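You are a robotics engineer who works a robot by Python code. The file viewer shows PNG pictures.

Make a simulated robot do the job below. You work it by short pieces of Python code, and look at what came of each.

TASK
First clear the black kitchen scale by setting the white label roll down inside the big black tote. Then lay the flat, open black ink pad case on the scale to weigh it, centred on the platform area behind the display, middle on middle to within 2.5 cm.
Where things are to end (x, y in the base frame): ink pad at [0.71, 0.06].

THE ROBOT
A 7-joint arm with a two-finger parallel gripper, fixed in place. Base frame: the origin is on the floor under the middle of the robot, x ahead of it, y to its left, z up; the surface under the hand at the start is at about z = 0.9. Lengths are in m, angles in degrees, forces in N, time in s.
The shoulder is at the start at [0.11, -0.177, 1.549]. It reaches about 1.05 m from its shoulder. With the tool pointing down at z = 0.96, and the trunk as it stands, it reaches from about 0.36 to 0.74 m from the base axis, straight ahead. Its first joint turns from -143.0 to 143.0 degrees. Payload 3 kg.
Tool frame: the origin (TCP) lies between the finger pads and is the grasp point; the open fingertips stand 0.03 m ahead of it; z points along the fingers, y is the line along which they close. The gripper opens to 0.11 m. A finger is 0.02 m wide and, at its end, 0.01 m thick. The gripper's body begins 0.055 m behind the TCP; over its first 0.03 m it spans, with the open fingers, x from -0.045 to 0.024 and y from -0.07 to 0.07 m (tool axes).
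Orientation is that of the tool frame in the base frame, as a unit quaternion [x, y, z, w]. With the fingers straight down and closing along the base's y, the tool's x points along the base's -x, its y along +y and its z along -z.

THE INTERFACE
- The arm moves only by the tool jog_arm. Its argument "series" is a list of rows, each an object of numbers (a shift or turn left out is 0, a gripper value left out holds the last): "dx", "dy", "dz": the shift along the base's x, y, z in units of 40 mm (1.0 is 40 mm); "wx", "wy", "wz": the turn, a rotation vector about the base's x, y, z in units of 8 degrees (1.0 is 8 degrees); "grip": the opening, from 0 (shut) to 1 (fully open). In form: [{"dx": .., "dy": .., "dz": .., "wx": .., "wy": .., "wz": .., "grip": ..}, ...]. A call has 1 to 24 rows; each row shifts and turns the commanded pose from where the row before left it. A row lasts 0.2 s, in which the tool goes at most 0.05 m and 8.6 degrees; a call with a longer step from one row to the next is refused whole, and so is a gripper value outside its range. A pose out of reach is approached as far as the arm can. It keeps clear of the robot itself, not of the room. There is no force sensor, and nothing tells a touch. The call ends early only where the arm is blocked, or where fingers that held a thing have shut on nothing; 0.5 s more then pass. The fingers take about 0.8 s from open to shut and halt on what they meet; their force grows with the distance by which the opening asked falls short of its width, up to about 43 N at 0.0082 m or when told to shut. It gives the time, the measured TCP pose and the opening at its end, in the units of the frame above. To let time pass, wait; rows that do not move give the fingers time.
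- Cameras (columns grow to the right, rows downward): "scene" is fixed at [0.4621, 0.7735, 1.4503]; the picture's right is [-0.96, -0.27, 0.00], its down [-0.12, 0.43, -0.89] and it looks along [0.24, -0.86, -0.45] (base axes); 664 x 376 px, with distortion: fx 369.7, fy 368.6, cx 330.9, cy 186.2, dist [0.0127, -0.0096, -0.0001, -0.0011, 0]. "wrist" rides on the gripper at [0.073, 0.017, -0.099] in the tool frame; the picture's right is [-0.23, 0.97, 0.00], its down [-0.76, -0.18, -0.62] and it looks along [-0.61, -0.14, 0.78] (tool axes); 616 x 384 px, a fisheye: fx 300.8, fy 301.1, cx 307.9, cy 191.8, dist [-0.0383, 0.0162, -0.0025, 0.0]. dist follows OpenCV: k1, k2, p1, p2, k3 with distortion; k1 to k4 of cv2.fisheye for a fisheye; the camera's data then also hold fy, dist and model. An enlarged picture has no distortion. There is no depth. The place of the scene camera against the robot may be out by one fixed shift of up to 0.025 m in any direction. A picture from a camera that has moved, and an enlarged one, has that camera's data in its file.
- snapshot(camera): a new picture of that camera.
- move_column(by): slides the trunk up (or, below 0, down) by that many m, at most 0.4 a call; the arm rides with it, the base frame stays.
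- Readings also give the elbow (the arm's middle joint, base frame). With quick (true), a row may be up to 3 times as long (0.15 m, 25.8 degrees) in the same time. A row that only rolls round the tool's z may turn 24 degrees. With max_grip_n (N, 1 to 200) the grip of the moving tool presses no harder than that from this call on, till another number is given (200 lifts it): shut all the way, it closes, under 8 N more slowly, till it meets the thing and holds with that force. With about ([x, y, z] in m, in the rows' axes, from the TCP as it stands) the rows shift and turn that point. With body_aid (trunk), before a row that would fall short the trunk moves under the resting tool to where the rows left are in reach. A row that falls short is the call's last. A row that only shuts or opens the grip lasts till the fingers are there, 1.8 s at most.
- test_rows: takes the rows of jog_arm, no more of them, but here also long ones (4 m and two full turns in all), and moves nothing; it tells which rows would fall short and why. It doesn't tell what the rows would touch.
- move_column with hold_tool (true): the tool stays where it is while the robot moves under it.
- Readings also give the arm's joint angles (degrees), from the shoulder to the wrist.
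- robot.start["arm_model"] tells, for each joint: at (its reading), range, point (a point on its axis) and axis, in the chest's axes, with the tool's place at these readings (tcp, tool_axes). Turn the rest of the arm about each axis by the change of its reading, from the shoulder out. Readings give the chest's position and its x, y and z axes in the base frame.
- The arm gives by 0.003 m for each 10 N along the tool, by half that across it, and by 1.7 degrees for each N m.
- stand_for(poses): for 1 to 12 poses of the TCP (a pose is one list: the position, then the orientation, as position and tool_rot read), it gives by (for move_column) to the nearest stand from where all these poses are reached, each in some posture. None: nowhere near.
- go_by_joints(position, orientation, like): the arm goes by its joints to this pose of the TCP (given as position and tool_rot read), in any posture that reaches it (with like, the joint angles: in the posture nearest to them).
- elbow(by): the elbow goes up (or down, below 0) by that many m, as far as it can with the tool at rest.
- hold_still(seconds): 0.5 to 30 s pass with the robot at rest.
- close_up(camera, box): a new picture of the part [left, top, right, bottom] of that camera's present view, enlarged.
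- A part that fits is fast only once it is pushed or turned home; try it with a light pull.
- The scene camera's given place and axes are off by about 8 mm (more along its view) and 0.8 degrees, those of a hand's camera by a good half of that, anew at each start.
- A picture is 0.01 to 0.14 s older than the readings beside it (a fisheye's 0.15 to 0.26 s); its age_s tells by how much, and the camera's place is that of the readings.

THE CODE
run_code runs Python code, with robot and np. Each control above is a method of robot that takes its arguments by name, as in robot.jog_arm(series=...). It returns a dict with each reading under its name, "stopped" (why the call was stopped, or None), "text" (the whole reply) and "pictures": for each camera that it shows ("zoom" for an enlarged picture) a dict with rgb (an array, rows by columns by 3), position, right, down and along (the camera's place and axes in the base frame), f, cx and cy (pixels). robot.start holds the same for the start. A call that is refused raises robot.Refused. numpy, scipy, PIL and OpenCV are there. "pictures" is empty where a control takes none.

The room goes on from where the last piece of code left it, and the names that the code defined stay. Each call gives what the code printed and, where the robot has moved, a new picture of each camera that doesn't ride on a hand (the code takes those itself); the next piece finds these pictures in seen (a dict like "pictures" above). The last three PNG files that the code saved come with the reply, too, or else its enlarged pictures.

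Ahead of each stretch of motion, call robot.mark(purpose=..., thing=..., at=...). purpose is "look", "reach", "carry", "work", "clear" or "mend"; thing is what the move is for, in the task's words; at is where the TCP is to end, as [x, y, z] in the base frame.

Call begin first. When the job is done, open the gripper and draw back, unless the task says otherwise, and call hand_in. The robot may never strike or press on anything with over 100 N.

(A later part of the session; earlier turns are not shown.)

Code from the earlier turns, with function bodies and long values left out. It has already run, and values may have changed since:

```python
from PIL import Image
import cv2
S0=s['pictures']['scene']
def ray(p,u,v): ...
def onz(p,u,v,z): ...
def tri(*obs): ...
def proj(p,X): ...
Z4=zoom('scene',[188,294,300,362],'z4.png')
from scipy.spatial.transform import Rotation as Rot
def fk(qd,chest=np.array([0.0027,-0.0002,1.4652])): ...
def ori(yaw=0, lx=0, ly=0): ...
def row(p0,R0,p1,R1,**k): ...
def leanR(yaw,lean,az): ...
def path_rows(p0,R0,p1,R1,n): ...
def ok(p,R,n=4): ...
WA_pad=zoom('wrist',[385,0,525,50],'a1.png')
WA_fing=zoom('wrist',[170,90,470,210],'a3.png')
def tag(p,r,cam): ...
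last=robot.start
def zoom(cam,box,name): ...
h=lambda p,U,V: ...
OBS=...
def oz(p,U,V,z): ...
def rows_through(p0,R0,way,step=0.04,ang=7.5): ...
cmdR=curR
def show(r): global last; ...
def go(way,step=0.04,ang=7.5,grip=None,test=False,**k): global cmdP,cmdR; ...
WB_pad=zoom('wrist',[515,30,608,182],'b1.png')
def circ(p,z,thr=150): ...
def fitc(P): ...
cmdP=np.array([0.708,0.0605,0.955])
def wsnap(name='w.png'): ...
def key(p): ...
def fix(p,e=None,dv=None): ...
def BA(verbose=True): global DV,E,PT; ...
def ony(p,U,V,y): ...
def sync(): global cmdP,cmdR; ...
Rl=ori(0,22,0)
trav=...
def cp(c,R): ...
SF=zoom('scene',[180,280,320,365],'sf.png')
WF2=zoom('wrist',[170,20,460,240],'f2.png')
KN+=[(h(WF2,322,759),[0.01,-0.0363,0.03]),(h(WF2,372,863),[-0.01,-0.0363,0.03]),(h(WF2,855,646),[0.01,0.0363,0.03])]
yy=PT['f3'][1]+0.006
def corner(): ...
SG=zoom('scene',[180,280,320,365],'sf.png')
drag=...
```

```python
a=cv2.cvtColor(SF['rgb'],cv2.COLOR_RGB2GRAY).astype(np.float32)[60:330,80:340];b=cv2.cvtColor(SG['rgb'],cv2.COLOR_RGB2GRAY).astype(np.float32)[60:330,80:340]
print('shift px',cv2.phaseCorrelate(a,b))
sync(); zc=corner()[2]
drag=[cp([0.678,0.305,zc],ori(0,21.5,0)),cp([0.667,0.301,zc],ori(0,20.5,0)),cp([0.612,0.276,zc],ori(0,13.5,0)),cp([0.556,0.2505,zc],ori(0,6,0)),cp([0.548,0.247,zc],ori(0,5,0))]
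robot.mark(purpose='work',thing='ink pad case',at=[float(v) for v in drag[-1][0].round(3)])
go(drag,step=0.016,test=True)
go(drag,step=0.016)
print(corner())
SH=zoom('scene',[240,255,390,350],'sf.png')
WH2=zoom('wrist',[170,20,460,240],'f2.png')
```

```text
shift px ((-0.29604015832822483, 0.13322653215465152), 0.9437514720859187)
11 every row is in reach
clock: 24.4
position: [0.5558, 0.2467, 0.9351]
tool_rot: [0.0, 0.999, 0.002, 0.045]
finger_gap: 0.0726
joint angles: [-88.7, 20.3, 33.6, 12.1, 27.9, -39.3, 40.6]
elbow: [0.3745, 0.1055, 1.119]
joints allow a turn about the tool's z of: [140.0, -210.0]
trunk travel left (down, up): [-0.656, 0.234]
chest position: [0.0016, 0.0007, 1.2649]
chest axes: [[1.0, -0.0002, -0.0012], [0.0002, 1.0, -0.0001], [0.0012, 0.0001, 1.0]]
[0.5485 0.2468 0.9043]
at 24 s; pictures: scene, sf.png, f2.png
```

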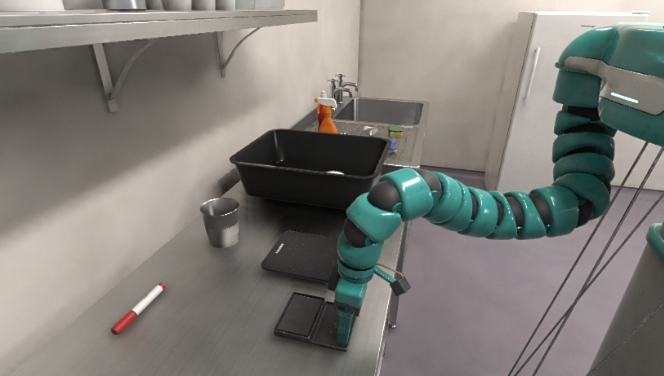

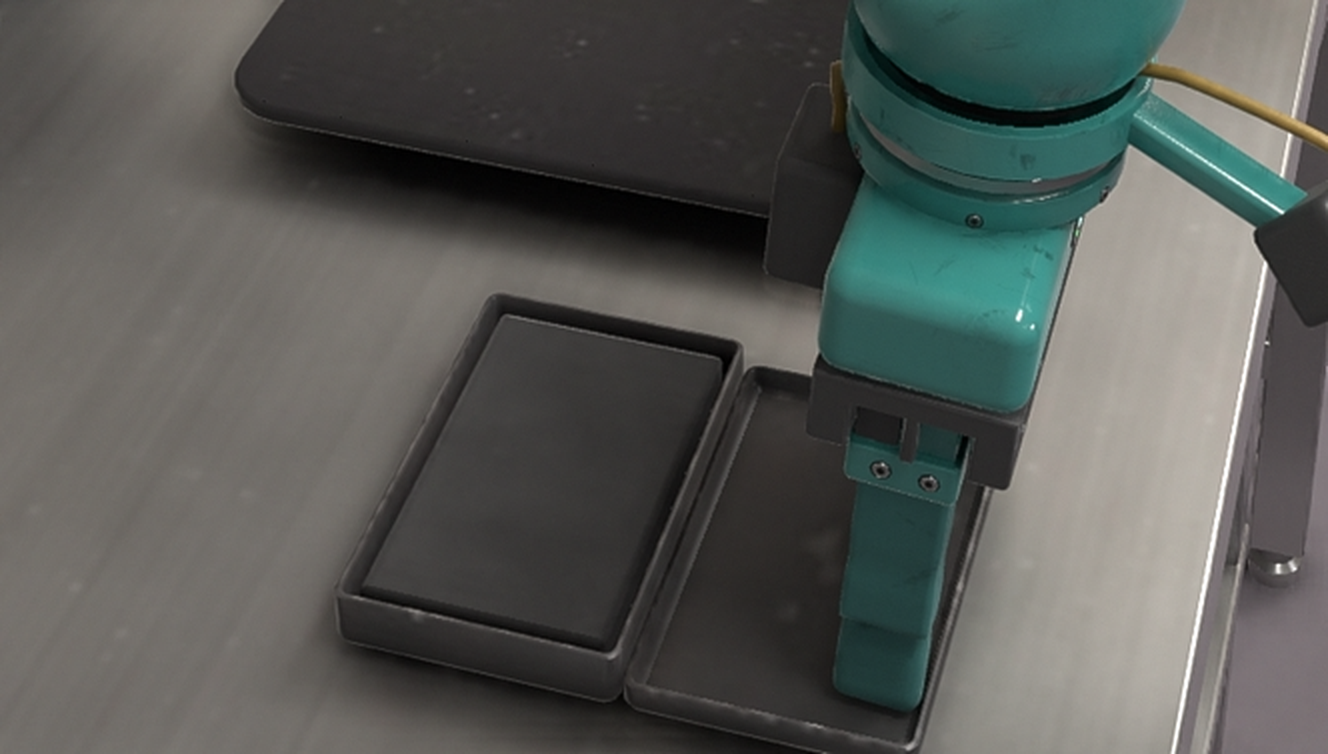

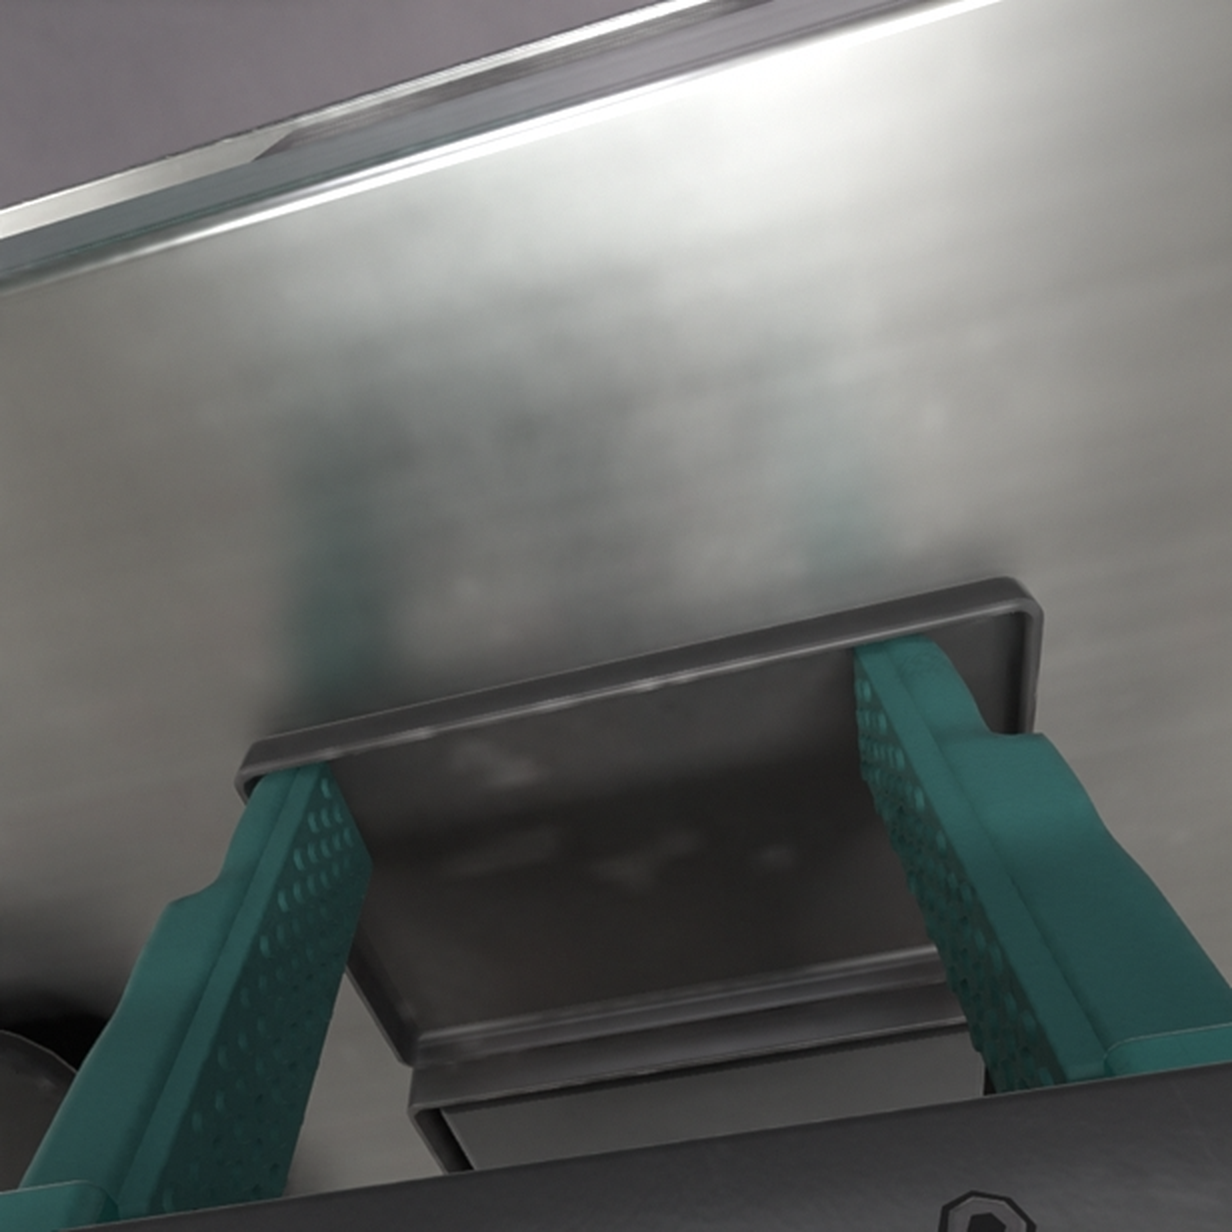

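```python
B=np.array([oz(SH,*t,0.9152) for t in [(494,295),(740,341),(615,655),(338,593)]]);print(B,B.mean(0))
B0=np.array([oz(SF,*t,0.9152) for t in [(457,154),(725,211),(500,575),(200,499)]]);print(B0,B0.mean(0))
print(oz(WH2,238,783,0.908),oz(WH2,1034,603,0.908),oz(WH2,412,1107,0.915))
sync()
bc=B.mean(0)[:2]
for yaw in (90,-90):
    way=[([0.560,0.249,0.952],ori(0,5,0)),([0.60,0.251,0.968],ori(yaw*0.45,2,0)),([bc[0],bc[1],0.962],ori(yaw))]
    go(way,step=0.04,ang=8,test=True)
    go(way+[([bc[0],bc[1],0.935],ori(yaw)),([bc[0],bc[1],0.985],ori(yaw)),([0.745,0.06,0.985],ori(yaw)),([0.745,0.06,0.952],ori(yaw))],step=0.06,ang=12,test=True)
```

```text
[[0.6889 0.1994 0.9152]
 [0.6199 0.1979 0.9152]
 [0.6184 0.3056 0.9152]
 [0.688  0.3064 0.9152]] [0.6538 0.2523 0.9152]
[[0.818  0.2526 0.9152]
 [0.7486 0.2522 0.9152]
 [0.7471 0.3594 0.9152]
 [0.8171 0.3592 0.9152]] [0.7827 0.3059 0.9152]
[0.5492 0.198  0.908 ] [0.5477 0.3061 0.908 ] [0.6205 0.199  0.915 ]
14 every row is in reach
17 every row is in reach
14 every row is in reach
17 every row is in reach
at 24 s; pictures: scene
```

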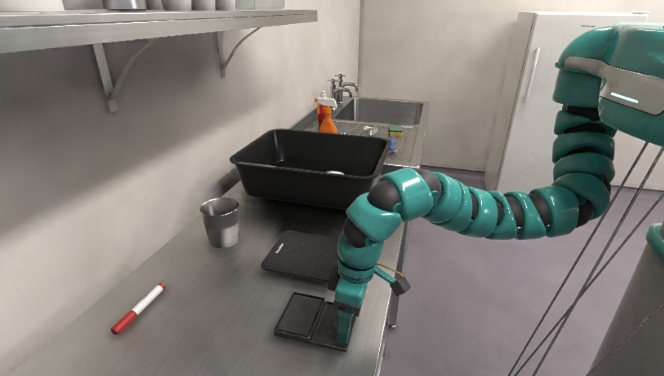

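```python
Rg=ori(90.9)
robot.mark(purpose='reach',thing='ink pad case',at=[0.654,0.252,0.9395])
sync()
way=[([0.559,0.249,0.953],ori(0,5,0)),([0.60,0.251,0.968],ori(39.5,2,0)),([0.652,0.252,0.962],ori(87)),([0.654,0.252,0.954],Rg)]
rows=rows_through(cmdP,cmdR,way,0.04,8); rows[2]['grip']=0.87
print(len(rows),robot.test_rows(series=rows)['text'])
show(robot.jog_arm(series=rows))
SI=zoom('scene',[240,262,390,357],'sf.png')
WI=wsnap()
WI2=zoom('wrist',[150,20,480,240],'f2.png')
```

```text
13 every row is in reach
clock: 27.6
position: [0.6537, 0.2521, 0.9512]
tool_rot: [0.711, -0.703, 0.003, 0.002]
finger_gap: 0.0957
joint angles: [-52.1, 31.8, 9.2, 0.5, -2.2, -32.4, -57.1]
elbow: [0.4742, 0.135, 1.2176]
joints allow a turn about the tool's z of: [230.0, -120.0]
trunk travel left (down, up): [-0.656, 0.234]
chest position: [0.0022, 0.0001, 1.2619]
chest axes: [[1.0, -0.0002, -0.0019], [0.0002, 1.0, -0.0003], [0.0019, 0.0003, 1.0]]
at 28 s; pictures: scene, sf.png, w.png, f2.png
```

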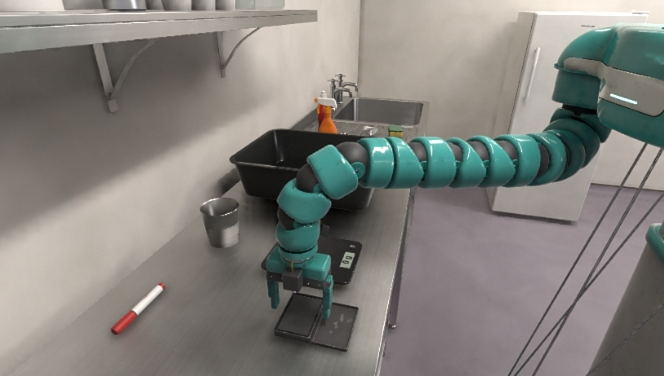

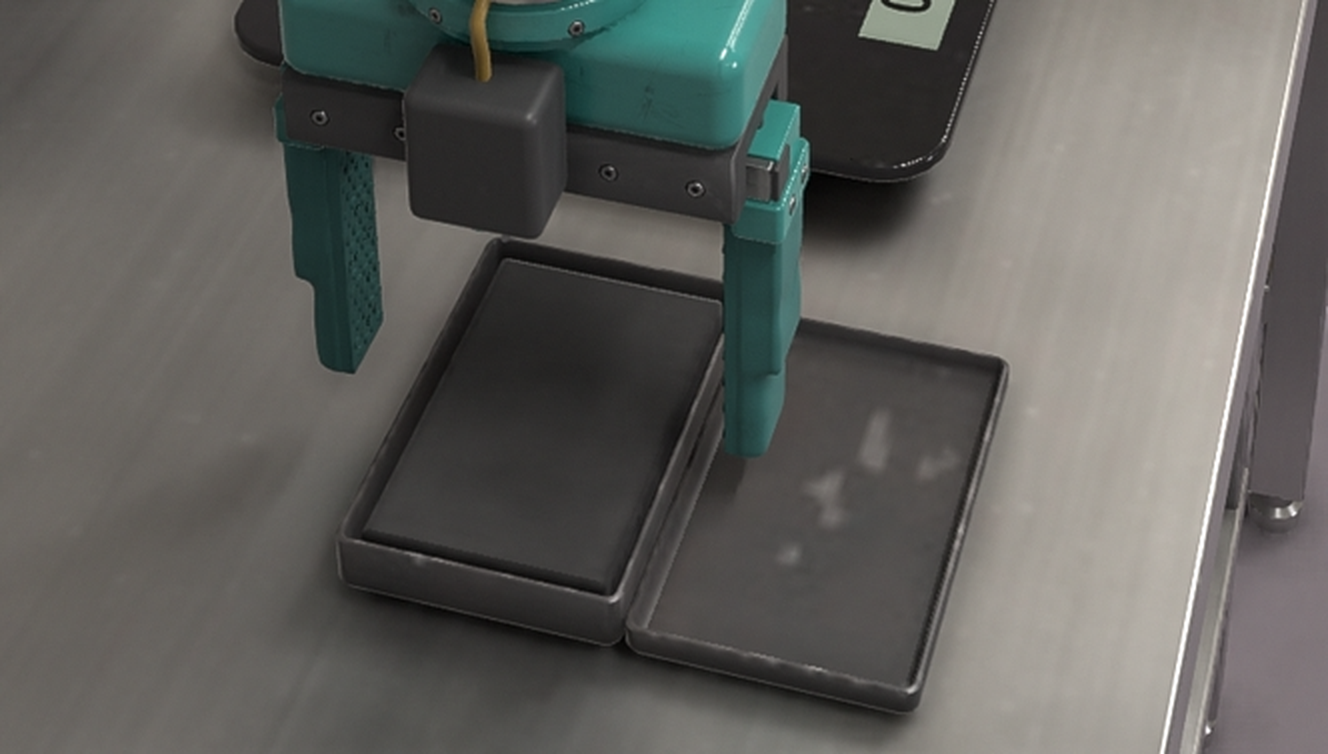

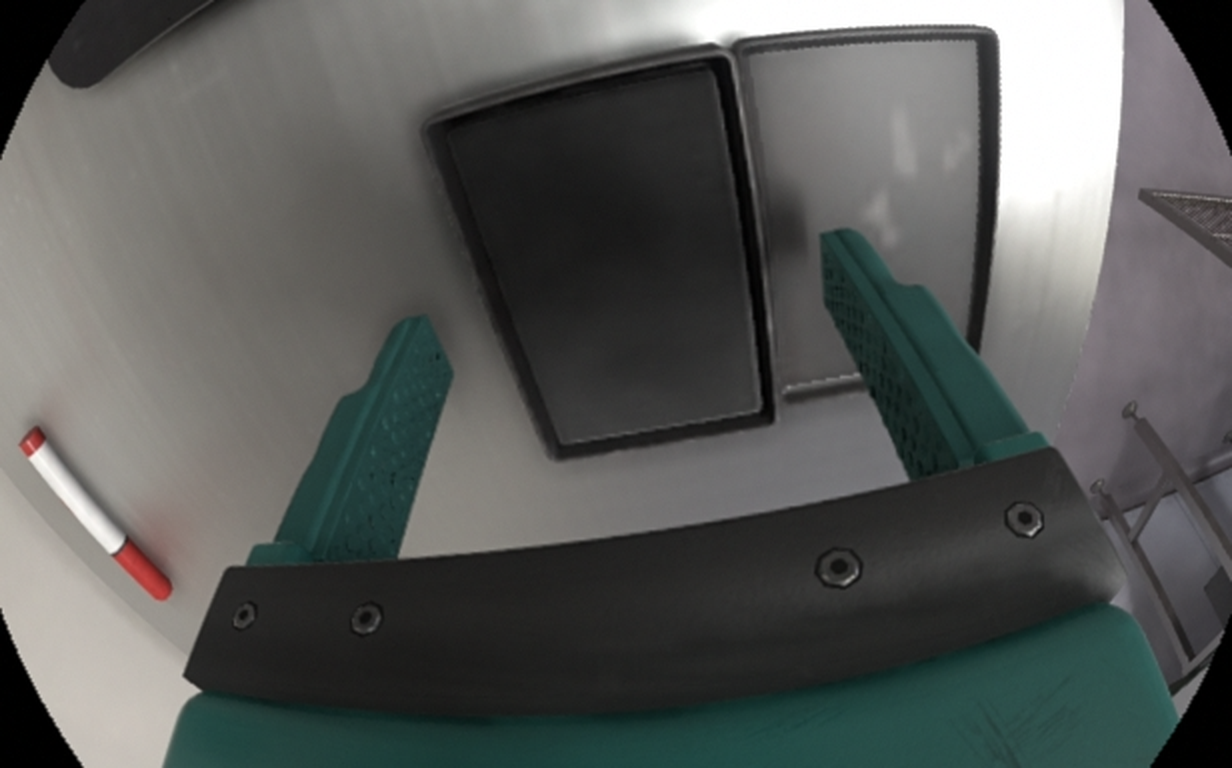

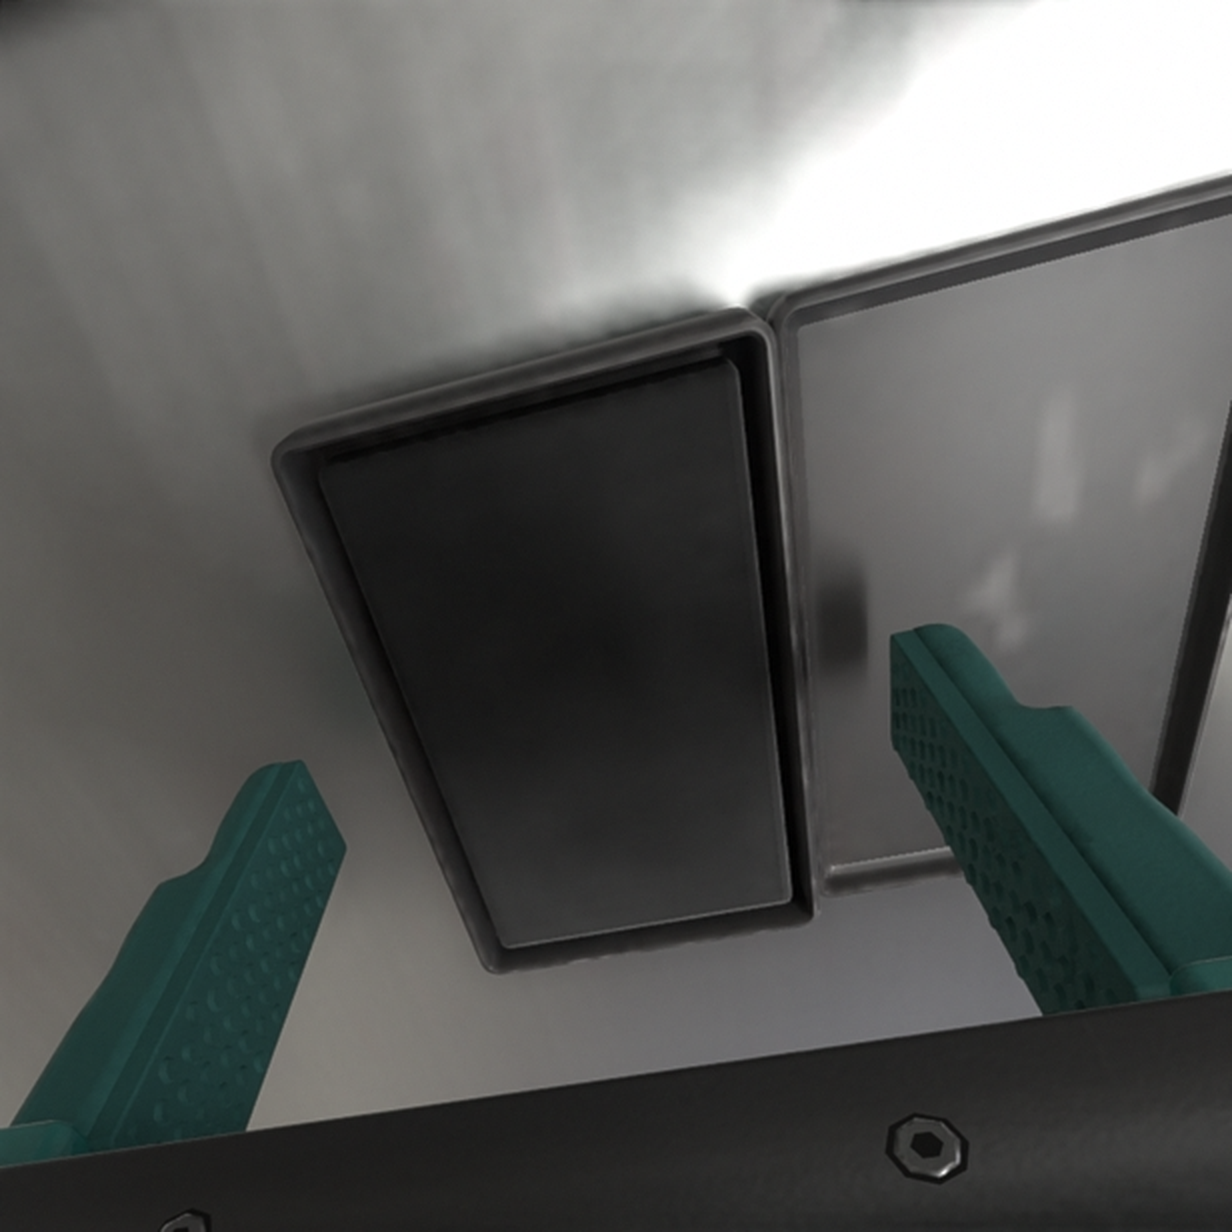

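```python
def tr(*o): return tri(*[(fix(p),(U-.5)/2,(V-.5)/2) for p,U,V in o])
for a,b in [((275,460),(496,239)),((490,972),(340,537)),((815,918),(617,599)),((505,948),(363,530)),((790,901),(606,585)),((321,472),(504,260))]: print(tr((WI2,*a),(SI,*b)))
print('lid',tr((WI,996,33),(SI,1005,360)),tr((WI2,826,896),(SI,629,626)))
for z in (0.914,0.915,0.916,0.917):
    P=np.array([oz(WI2,*t,z) for t in [(274,462),(770,322),(816,919),(488,973)]]);print(z,P.mean(0),np.degrees(np.arctan2(*(P[3]+P[2]-P[0]-P[1])[[1,0]])),np.linalg.norm(P[3]-P[0]),np.linalg.norm(P[1]-P[0]))
sync();print(cmdR.as_matrix(),cmdP+cmdR.apply([0,0,0.03]))
```

```text
(array([0.6879, 0.2005, 0.9166]), [0.0002, 0.0002])
(array([0.6874, 0.3064, 0.9155]), [0.0001, 0.0001])
(array([0.6179, 0.3055, 0.9154]), [0.0, 0.0])
(array([0.6832, 0.3017, 0.914 ]), [0.0003, 0.0003])
(array([0.6223, 0.3011, 0.9139]), [0.0001, 0.0001])
(array([0.6839, 0.204 , 0.9131]), [0.0004, 0.0004])
lid (array([0.5475, 0.1987, 0.9091]), [0.0001, 0.0001]) (array([0.6145, 0.3063, 0.9085]), [0.0003, 0.0003])
0.914 [0.6533 0.2539 0.914 ] 90.31581780627502 0.10699335375586894 0.07144022159515062
0.915 [0.6532 0.2534 0.915 ] 90.31581780627504 0.10618519626453844 0.07090060910299367
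0.916 [0.6531 0.2528 0.916 ] 90.31581780627505 0.10537703877320782 0.07036099661083674
0.917 [0.653  0.2523 0.917 ] 90.31581780627504 0.10456888128187722 0.06982138411867969
[[ 0.0113 -0.9999  0.0015]
 [-0.9999 -0.0113 -0.0071]
 [ 0.0071 -0.0014 -1.    ]] [0.6537 0.2519 0.9212]
at 28 s; pictures: none, as the robot has not moved
```

```python
Rg=ori(90.5); sync()
rows=rows_through(cmdP,cmdR,[([0.6531,0.2528,0.9395],Rg)],step=0.007)+[{'grip':0}]
show(robot.jog_arm(series=rows,max_grip_n=22))
SJ=zoom('scene',[240,262,390,357],'sf.png')
WJ2=zoom('wrist',[150,20,480,240],'f2.png')
```

```text
clock: 30.3
position: [0.6531, 0.254, 0.9402]
tool_rot: [0.711, -0.703, -0.001, 0.002]
finger_gap: 0.0718
joint angles: [-51.9, 31.5, 9.2, 0.4, -1.4, -31.9, -57.1]
elbow: [0.4697, 0.1355, 1.2078]
joints allow a turn about the tool's z of: [230.0, -120.0]
trunk travel left (down, up): [-0.656, 0.234]
chest position: [0.0023, 0.0001, 1.2619]
chest axes: [[1.0, 0.0, -0.002], [0.0, 1.0, -0.0002], [0.002, 0.0002, 1.0]]
at 30 s; pictures: scene, sf.png, f2.png
```

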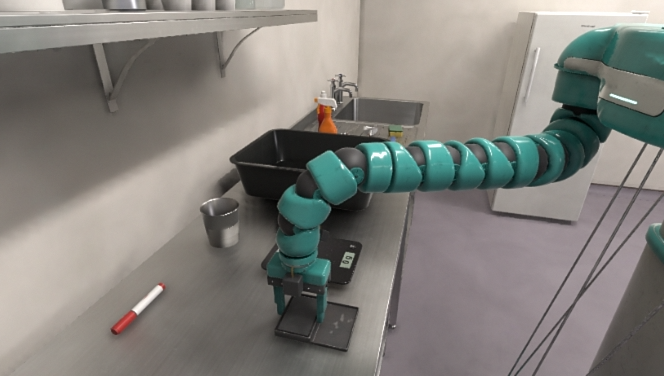

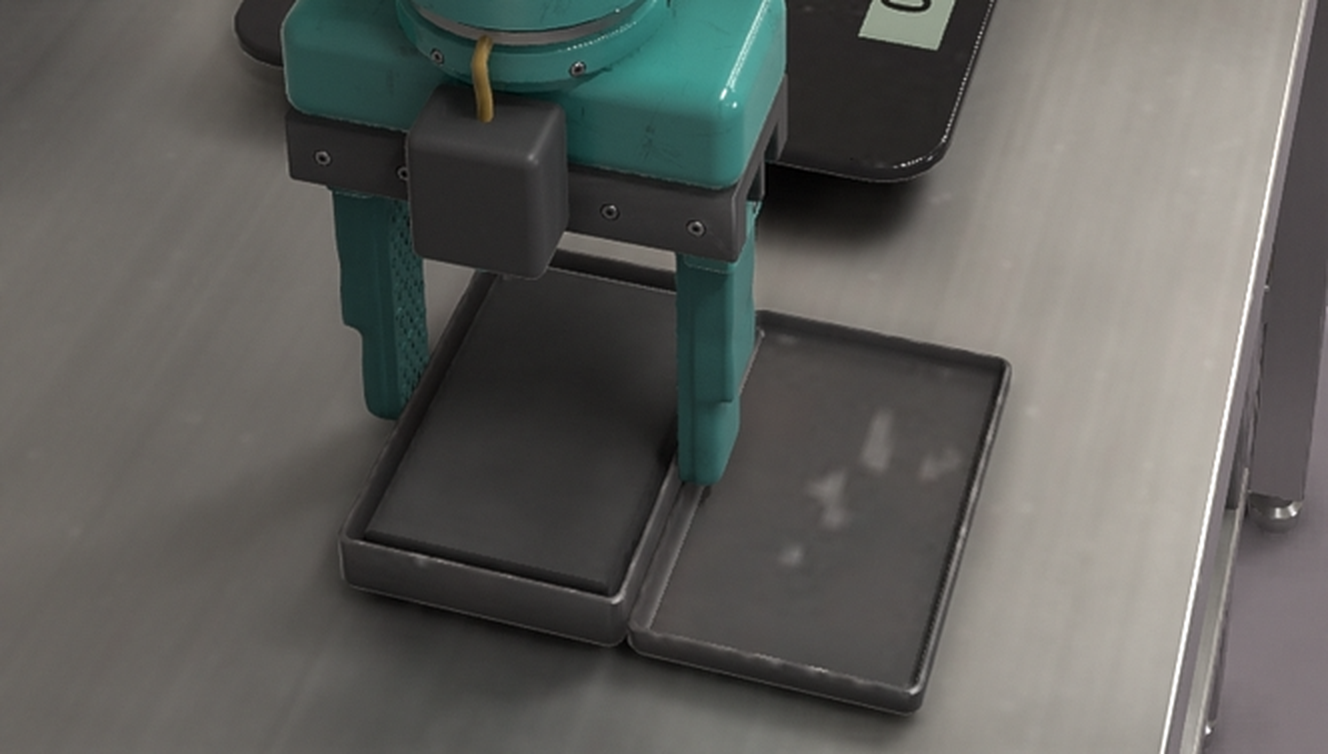

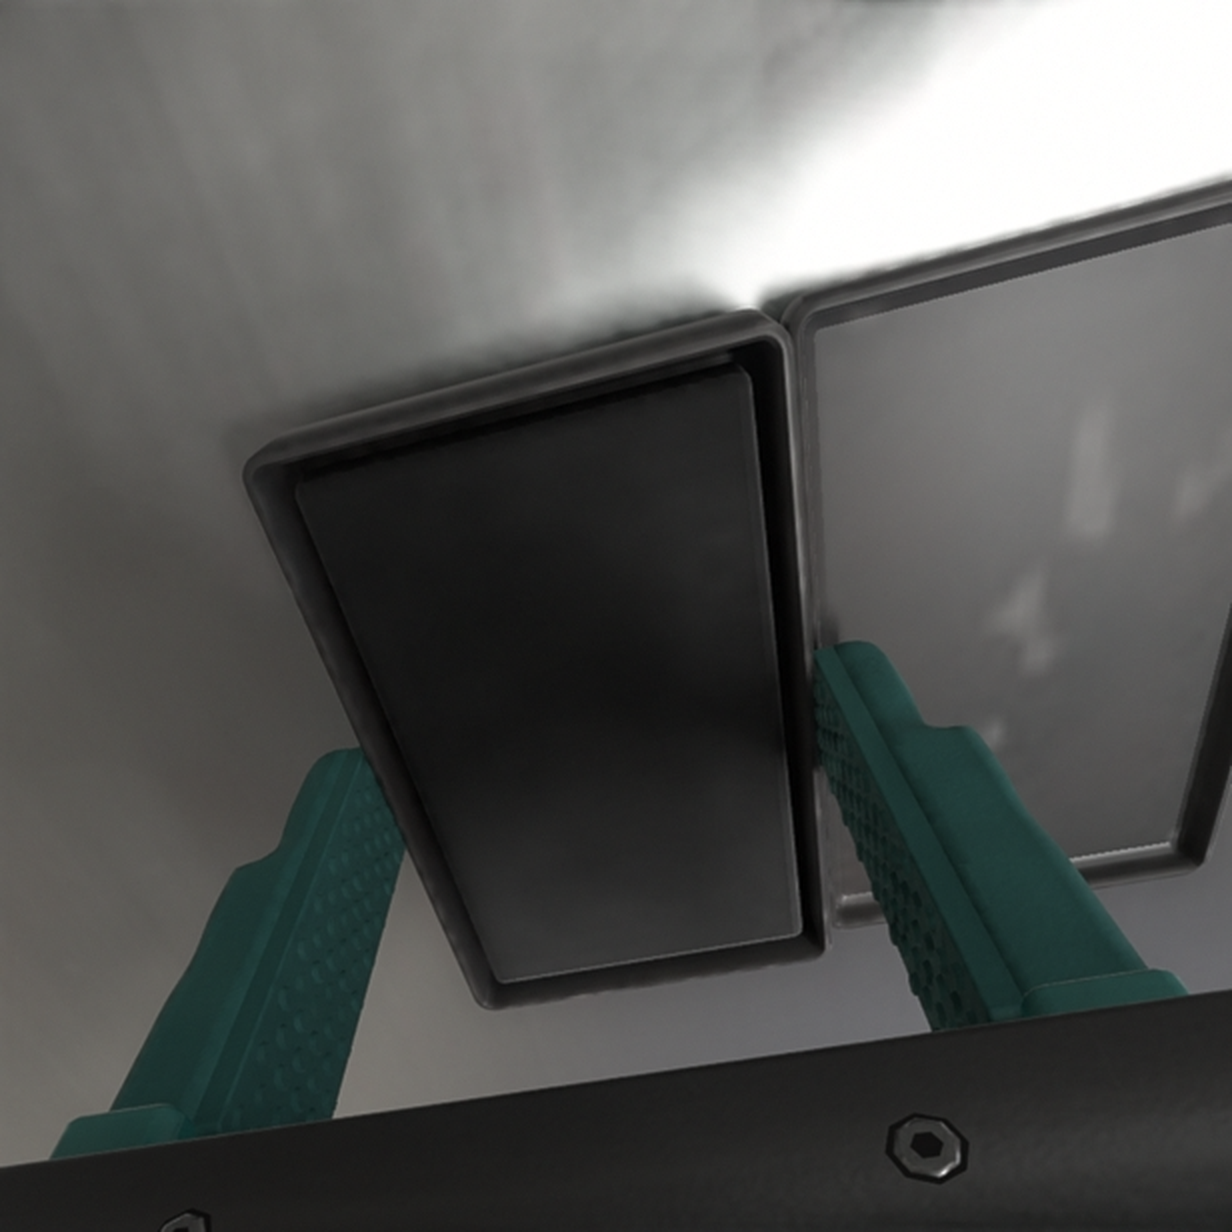

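```python
robot.mark(purpose='carry',thing='ink pad case',at=[0.744,0.062,0.958])
sync()
go([([0.653,0.254,0.948],Rg),([0.654,0.251,0.965],Rg),([0.658,0.242,0.983],Rg)],step=0.025)
SK=zoom('scene',[240,250,390,345],'sf.png')
WK2=zoom('wrist',[150,20,480,240],'f2.png')
```

```text
clock: 31.4
position: [0.659, 0.2418, 0.9826]
tool_rot: [0.711, -0.703, 0.0, -0.001]
finger_gap: 0.0718
joint angles: [-55.9, 33.2, 12.5, -0.2, -4.2, -32.4, -60.0]
elbow: [0.4665, 0.1281, 1.245]
joints allow a turn about the tool's z of: [230.0, -120.0]
trunk travel left (down, up): [-0.656, 0.234]
chest position: [0.0021, 0.0001, 1.2661]
chest axes: [[1.0, 0.0, -0.002], [0.0, 1.0, -0.0002], [0.002, 0.0002, 1.0]]
at 31 s; pictures: scene, sf.png, f2.png
```

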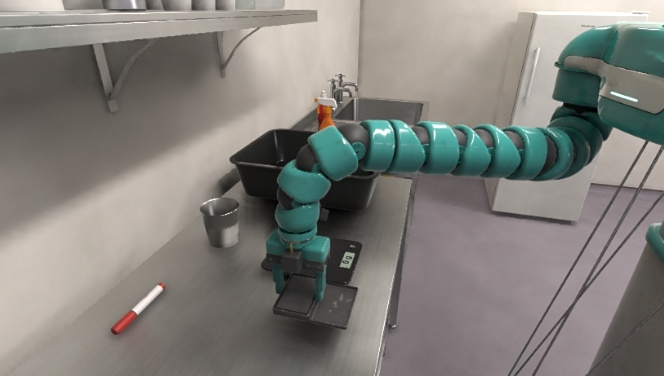

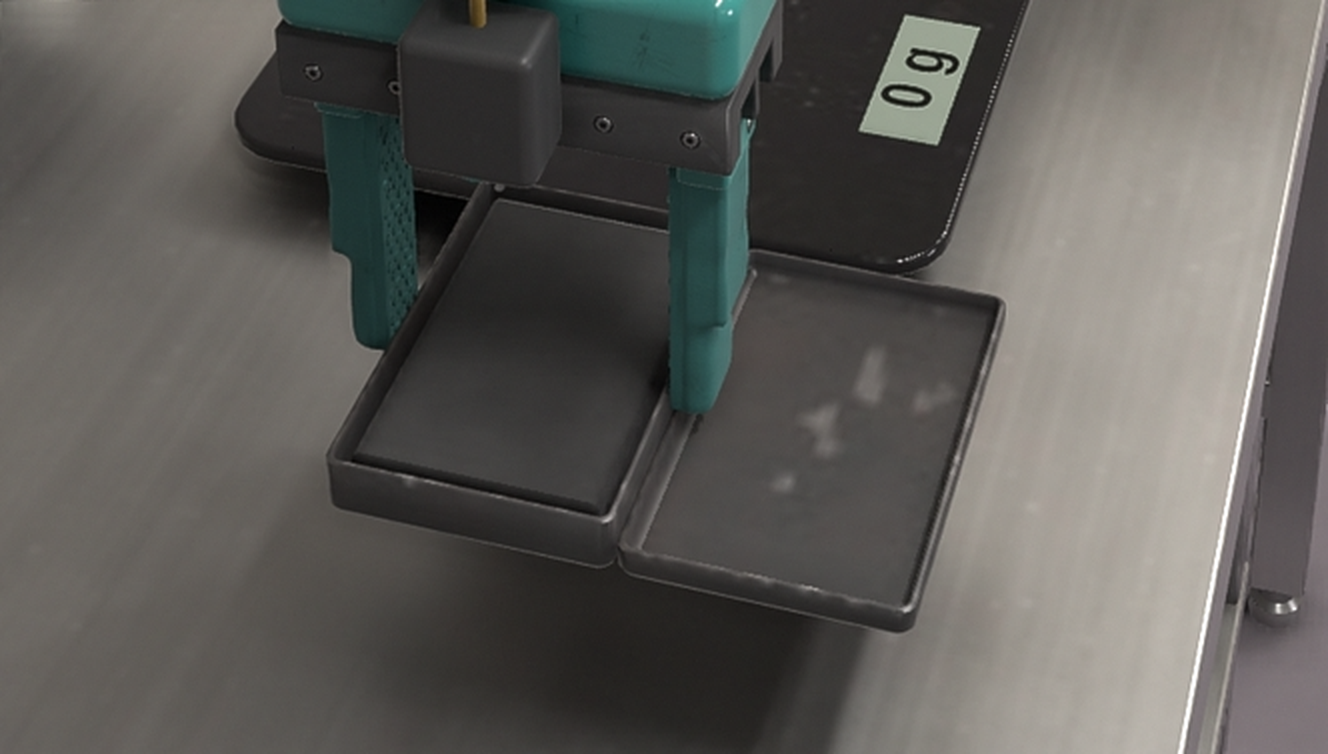

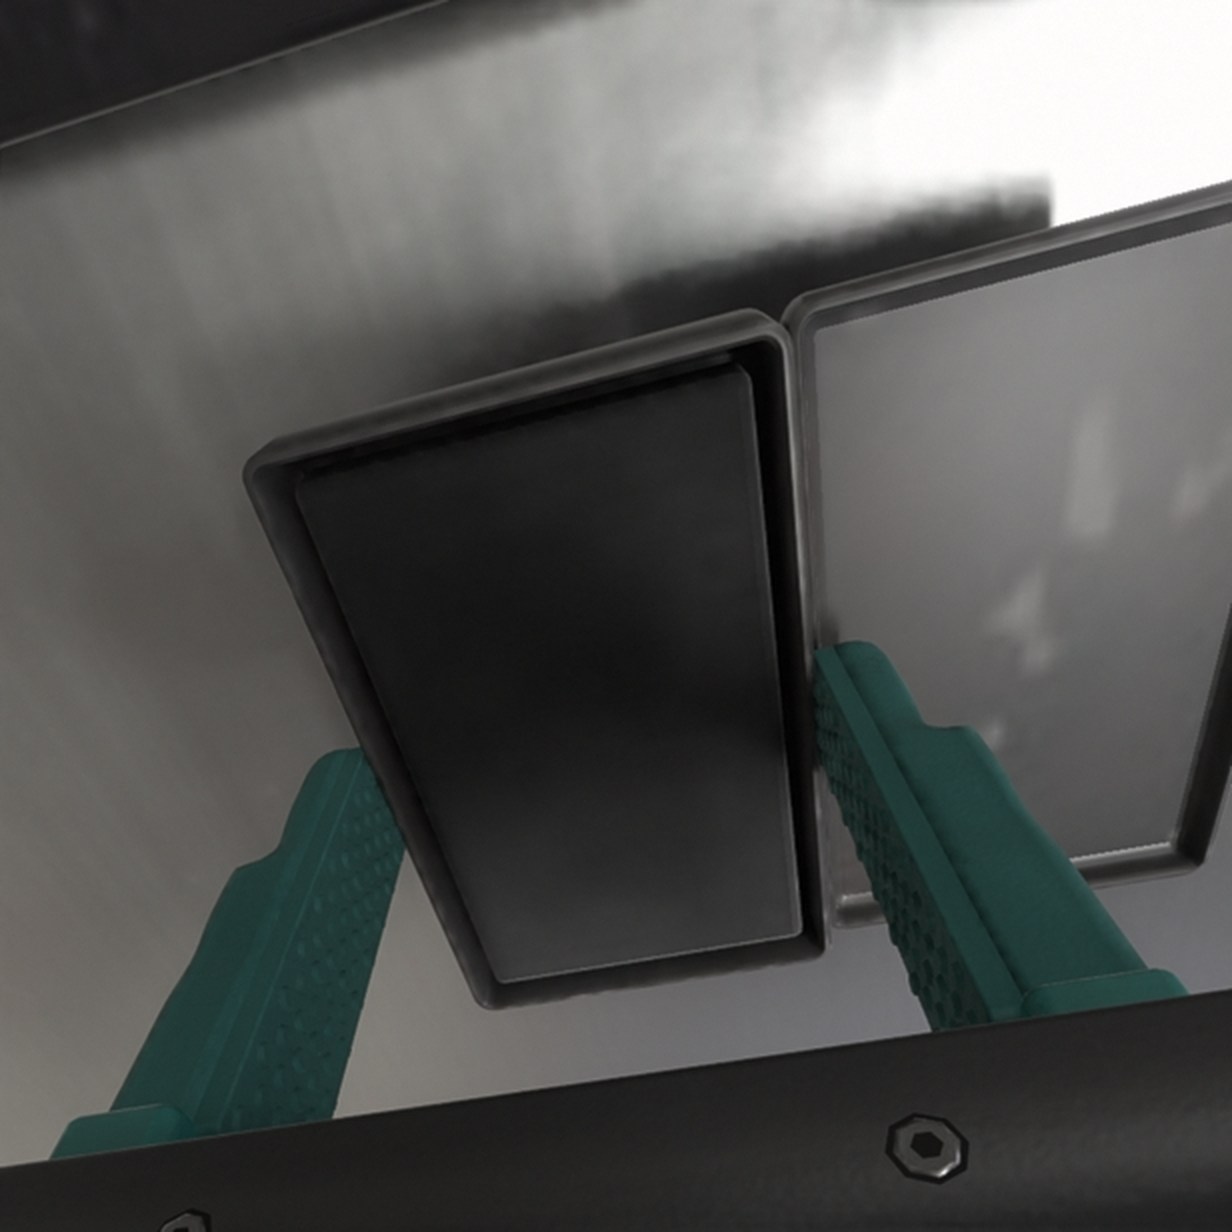

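```python
cupx=oz(WA_fing,555,741,1.01)[0];print('cup near edge',oz(WA_fing,555,623,0.9),cupx)
assert cupx>0.84
sync(); Rp=ori(90.2)
way=[([0.668,0.222,0.987],Rg),([0.733,0.085,0.987],Rp),([0.742,0.066,0.98],Rp),([0.744,0.062,0.969],Rp),([0.744,0.062,0.962],Rp),([0.744,0.062,0.9582],Rp)]
go(way,step=0.032,test=True)
go(way,step=0.032)
SL=zoom('scene',[250,200,380,295],'sf.png')
WL=wsnap()
```

```text
cup near edge [0.91   0.0517 0.9   ] 0.895747959502554
10 every row is in reach
clock: 33.7
position: [0.7444, 0.06, 0.9597]
tool_rot: [0.708, -0.706, 0.002, -0.002]
finger_gap: 0.0718
joint angles: [-48.5, 32.1, 18.8, 1.1, -3.9, -33.0, -79.8]
elbow: [0.5269, 0.0219, 1.2191]
joints allow a turn about the tool's z of: [250.0, -100.0]
trunk travel left (down, up): [-0.656, 0.234]
chest position: [0.0027, 0.0002, 1.2562]
chest axes: [[1.0, -0.0001, -0.0023], [0.0001, 1.0, 0.0003], [0.0023, -0.0003, 1.0]]
at 34 s; pictures: scene, sf.png, w.png
```

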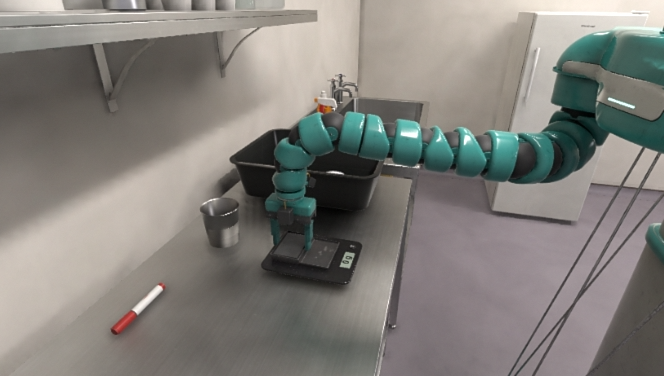

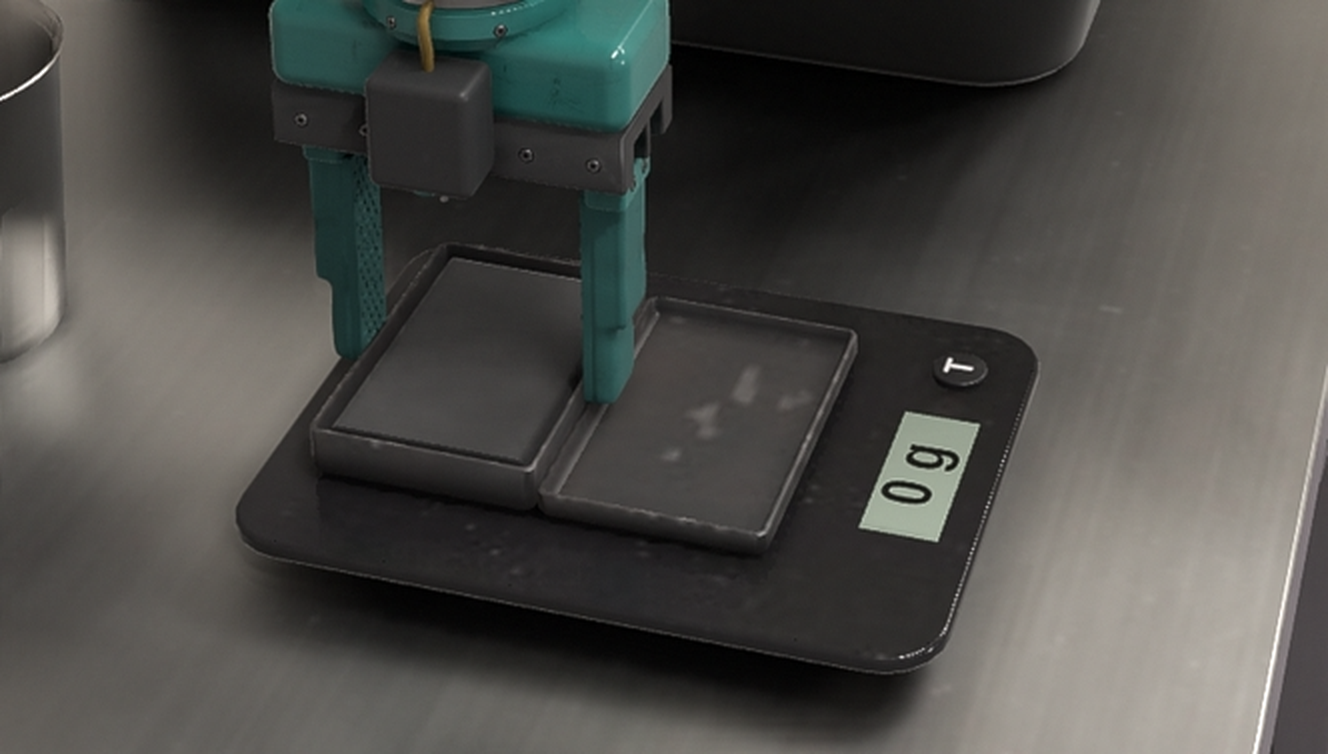

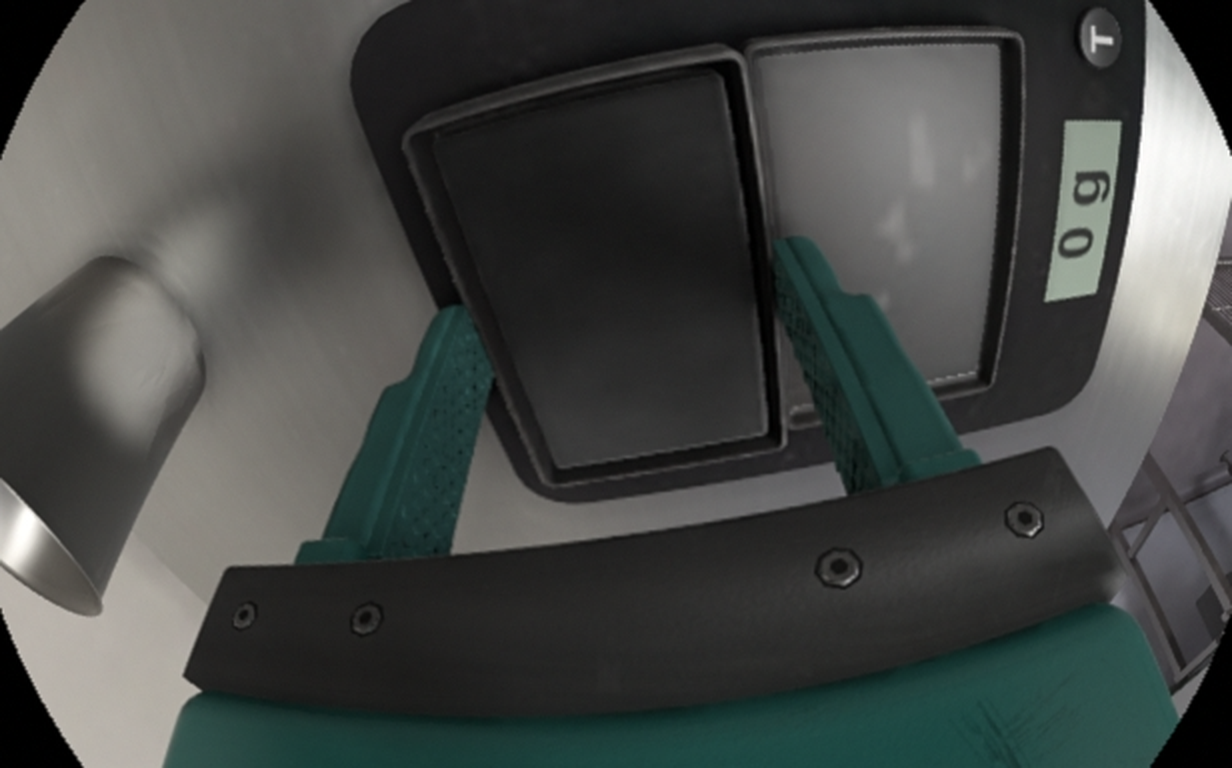

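```python
show(robot.jog_arm(series=[{'dz':-0.002/0.04}]))
SM=zoom('scene',[250,200,380,295],'sf.png')
sync()
go([([0.744,0.06,1.0],Rp),([0.725,0.055,1.07],Rp)],test=True)
```

```text
clock: 34.2
position: [0.7441, 0.0594, 0.9585]
tool_rot: [0.708, -0.706, -0.001, 0.001]
finger_gap: 0.0718
joint angles: [-47.6, 32.1, 18.2, 1.0, -3.8, -33.0, -79.4]
elbow: [0.5274, 0.0178, 1.2202]
joints allow a turn about the tool's z of: [250.0, -90.0]
trunk travel left (down, up): [-0.648, 0.242]
chest position: [0.0026, 0.0002, 1.2563]
chest axes: [[1.0, 0.0, -0.0022], [0.0, 1.0, 0.0003], [0.0022, -0.0003, 1.0]]
4 every row is in reach
at 34 s; pictures: scene, sf.png
```

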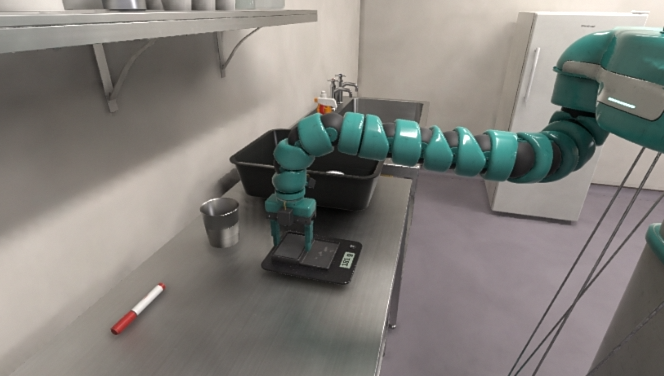

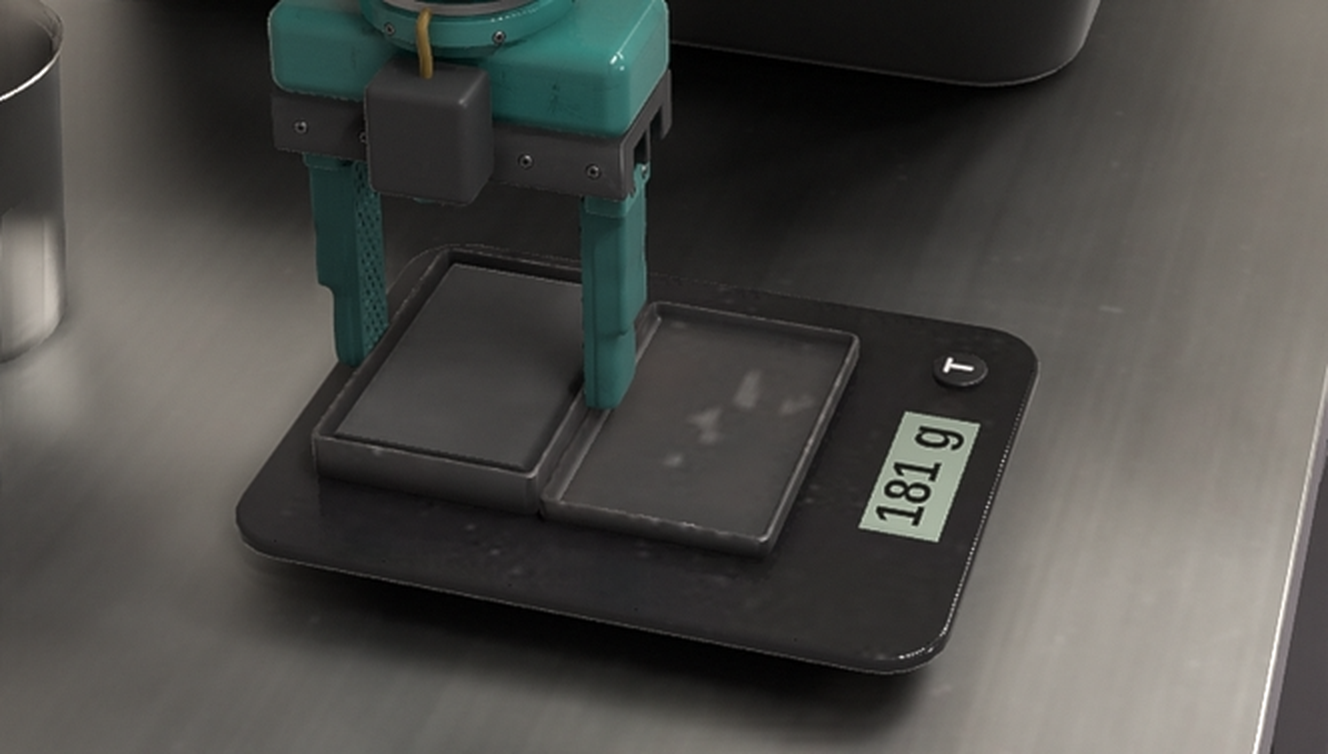

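```python
robot.mark(purpose='clear',thing='ink pad case',at=[0.725,0.055,1.09])
sync()
rows=[{'grip':1}]+rows_through(cmdP,cmdR,[([0.744,0.06,0.995],Rp),([0.725,0.055,1.09],Rp)])
print(robot.test_rows(series=rows)['text'])
show(robot.jog_arm(series=rows))
SN=zoom('scene',[250,200,380,295],'sf.png')
WN=wsnap()
S1=robot.snapshot(camera='scene')['pictures']['scene']
Image.fromarray(np.vstack([S0['rgb'][90:,80:450],S1['rgb'][90:,80:450]])).resize((925,1430),Image.LANCZOS).save('cmp.png')
```

```text
every row is in reach
clock: 36.1
position: [0.7249, 0.0575, 1.0892]
tool_rot: [0.708, -0.707, 0.001, -0.003]
finger_gap: 0.1099
joint angles: [-53.0, 36.0, 20.5, 2.8, -12.8, -37.9, -82.1]
elbow: [0.5045, 0.0265, 1.2992]
joints allow a turn about the tool's z of: [250.0, -90.0]
trunk travel left (down, up): [-0.648, 0.242]
chest position: [0.0024, 0.0002, 1.2561]
chest axes: [[1.0, 0.0, -0.0021], [0.0, 1.0, 0.0003], [0.0021, -0.0003, 1.0]]
at 36 s; pictures: scene, sf.png, w.png, cmp.png
```

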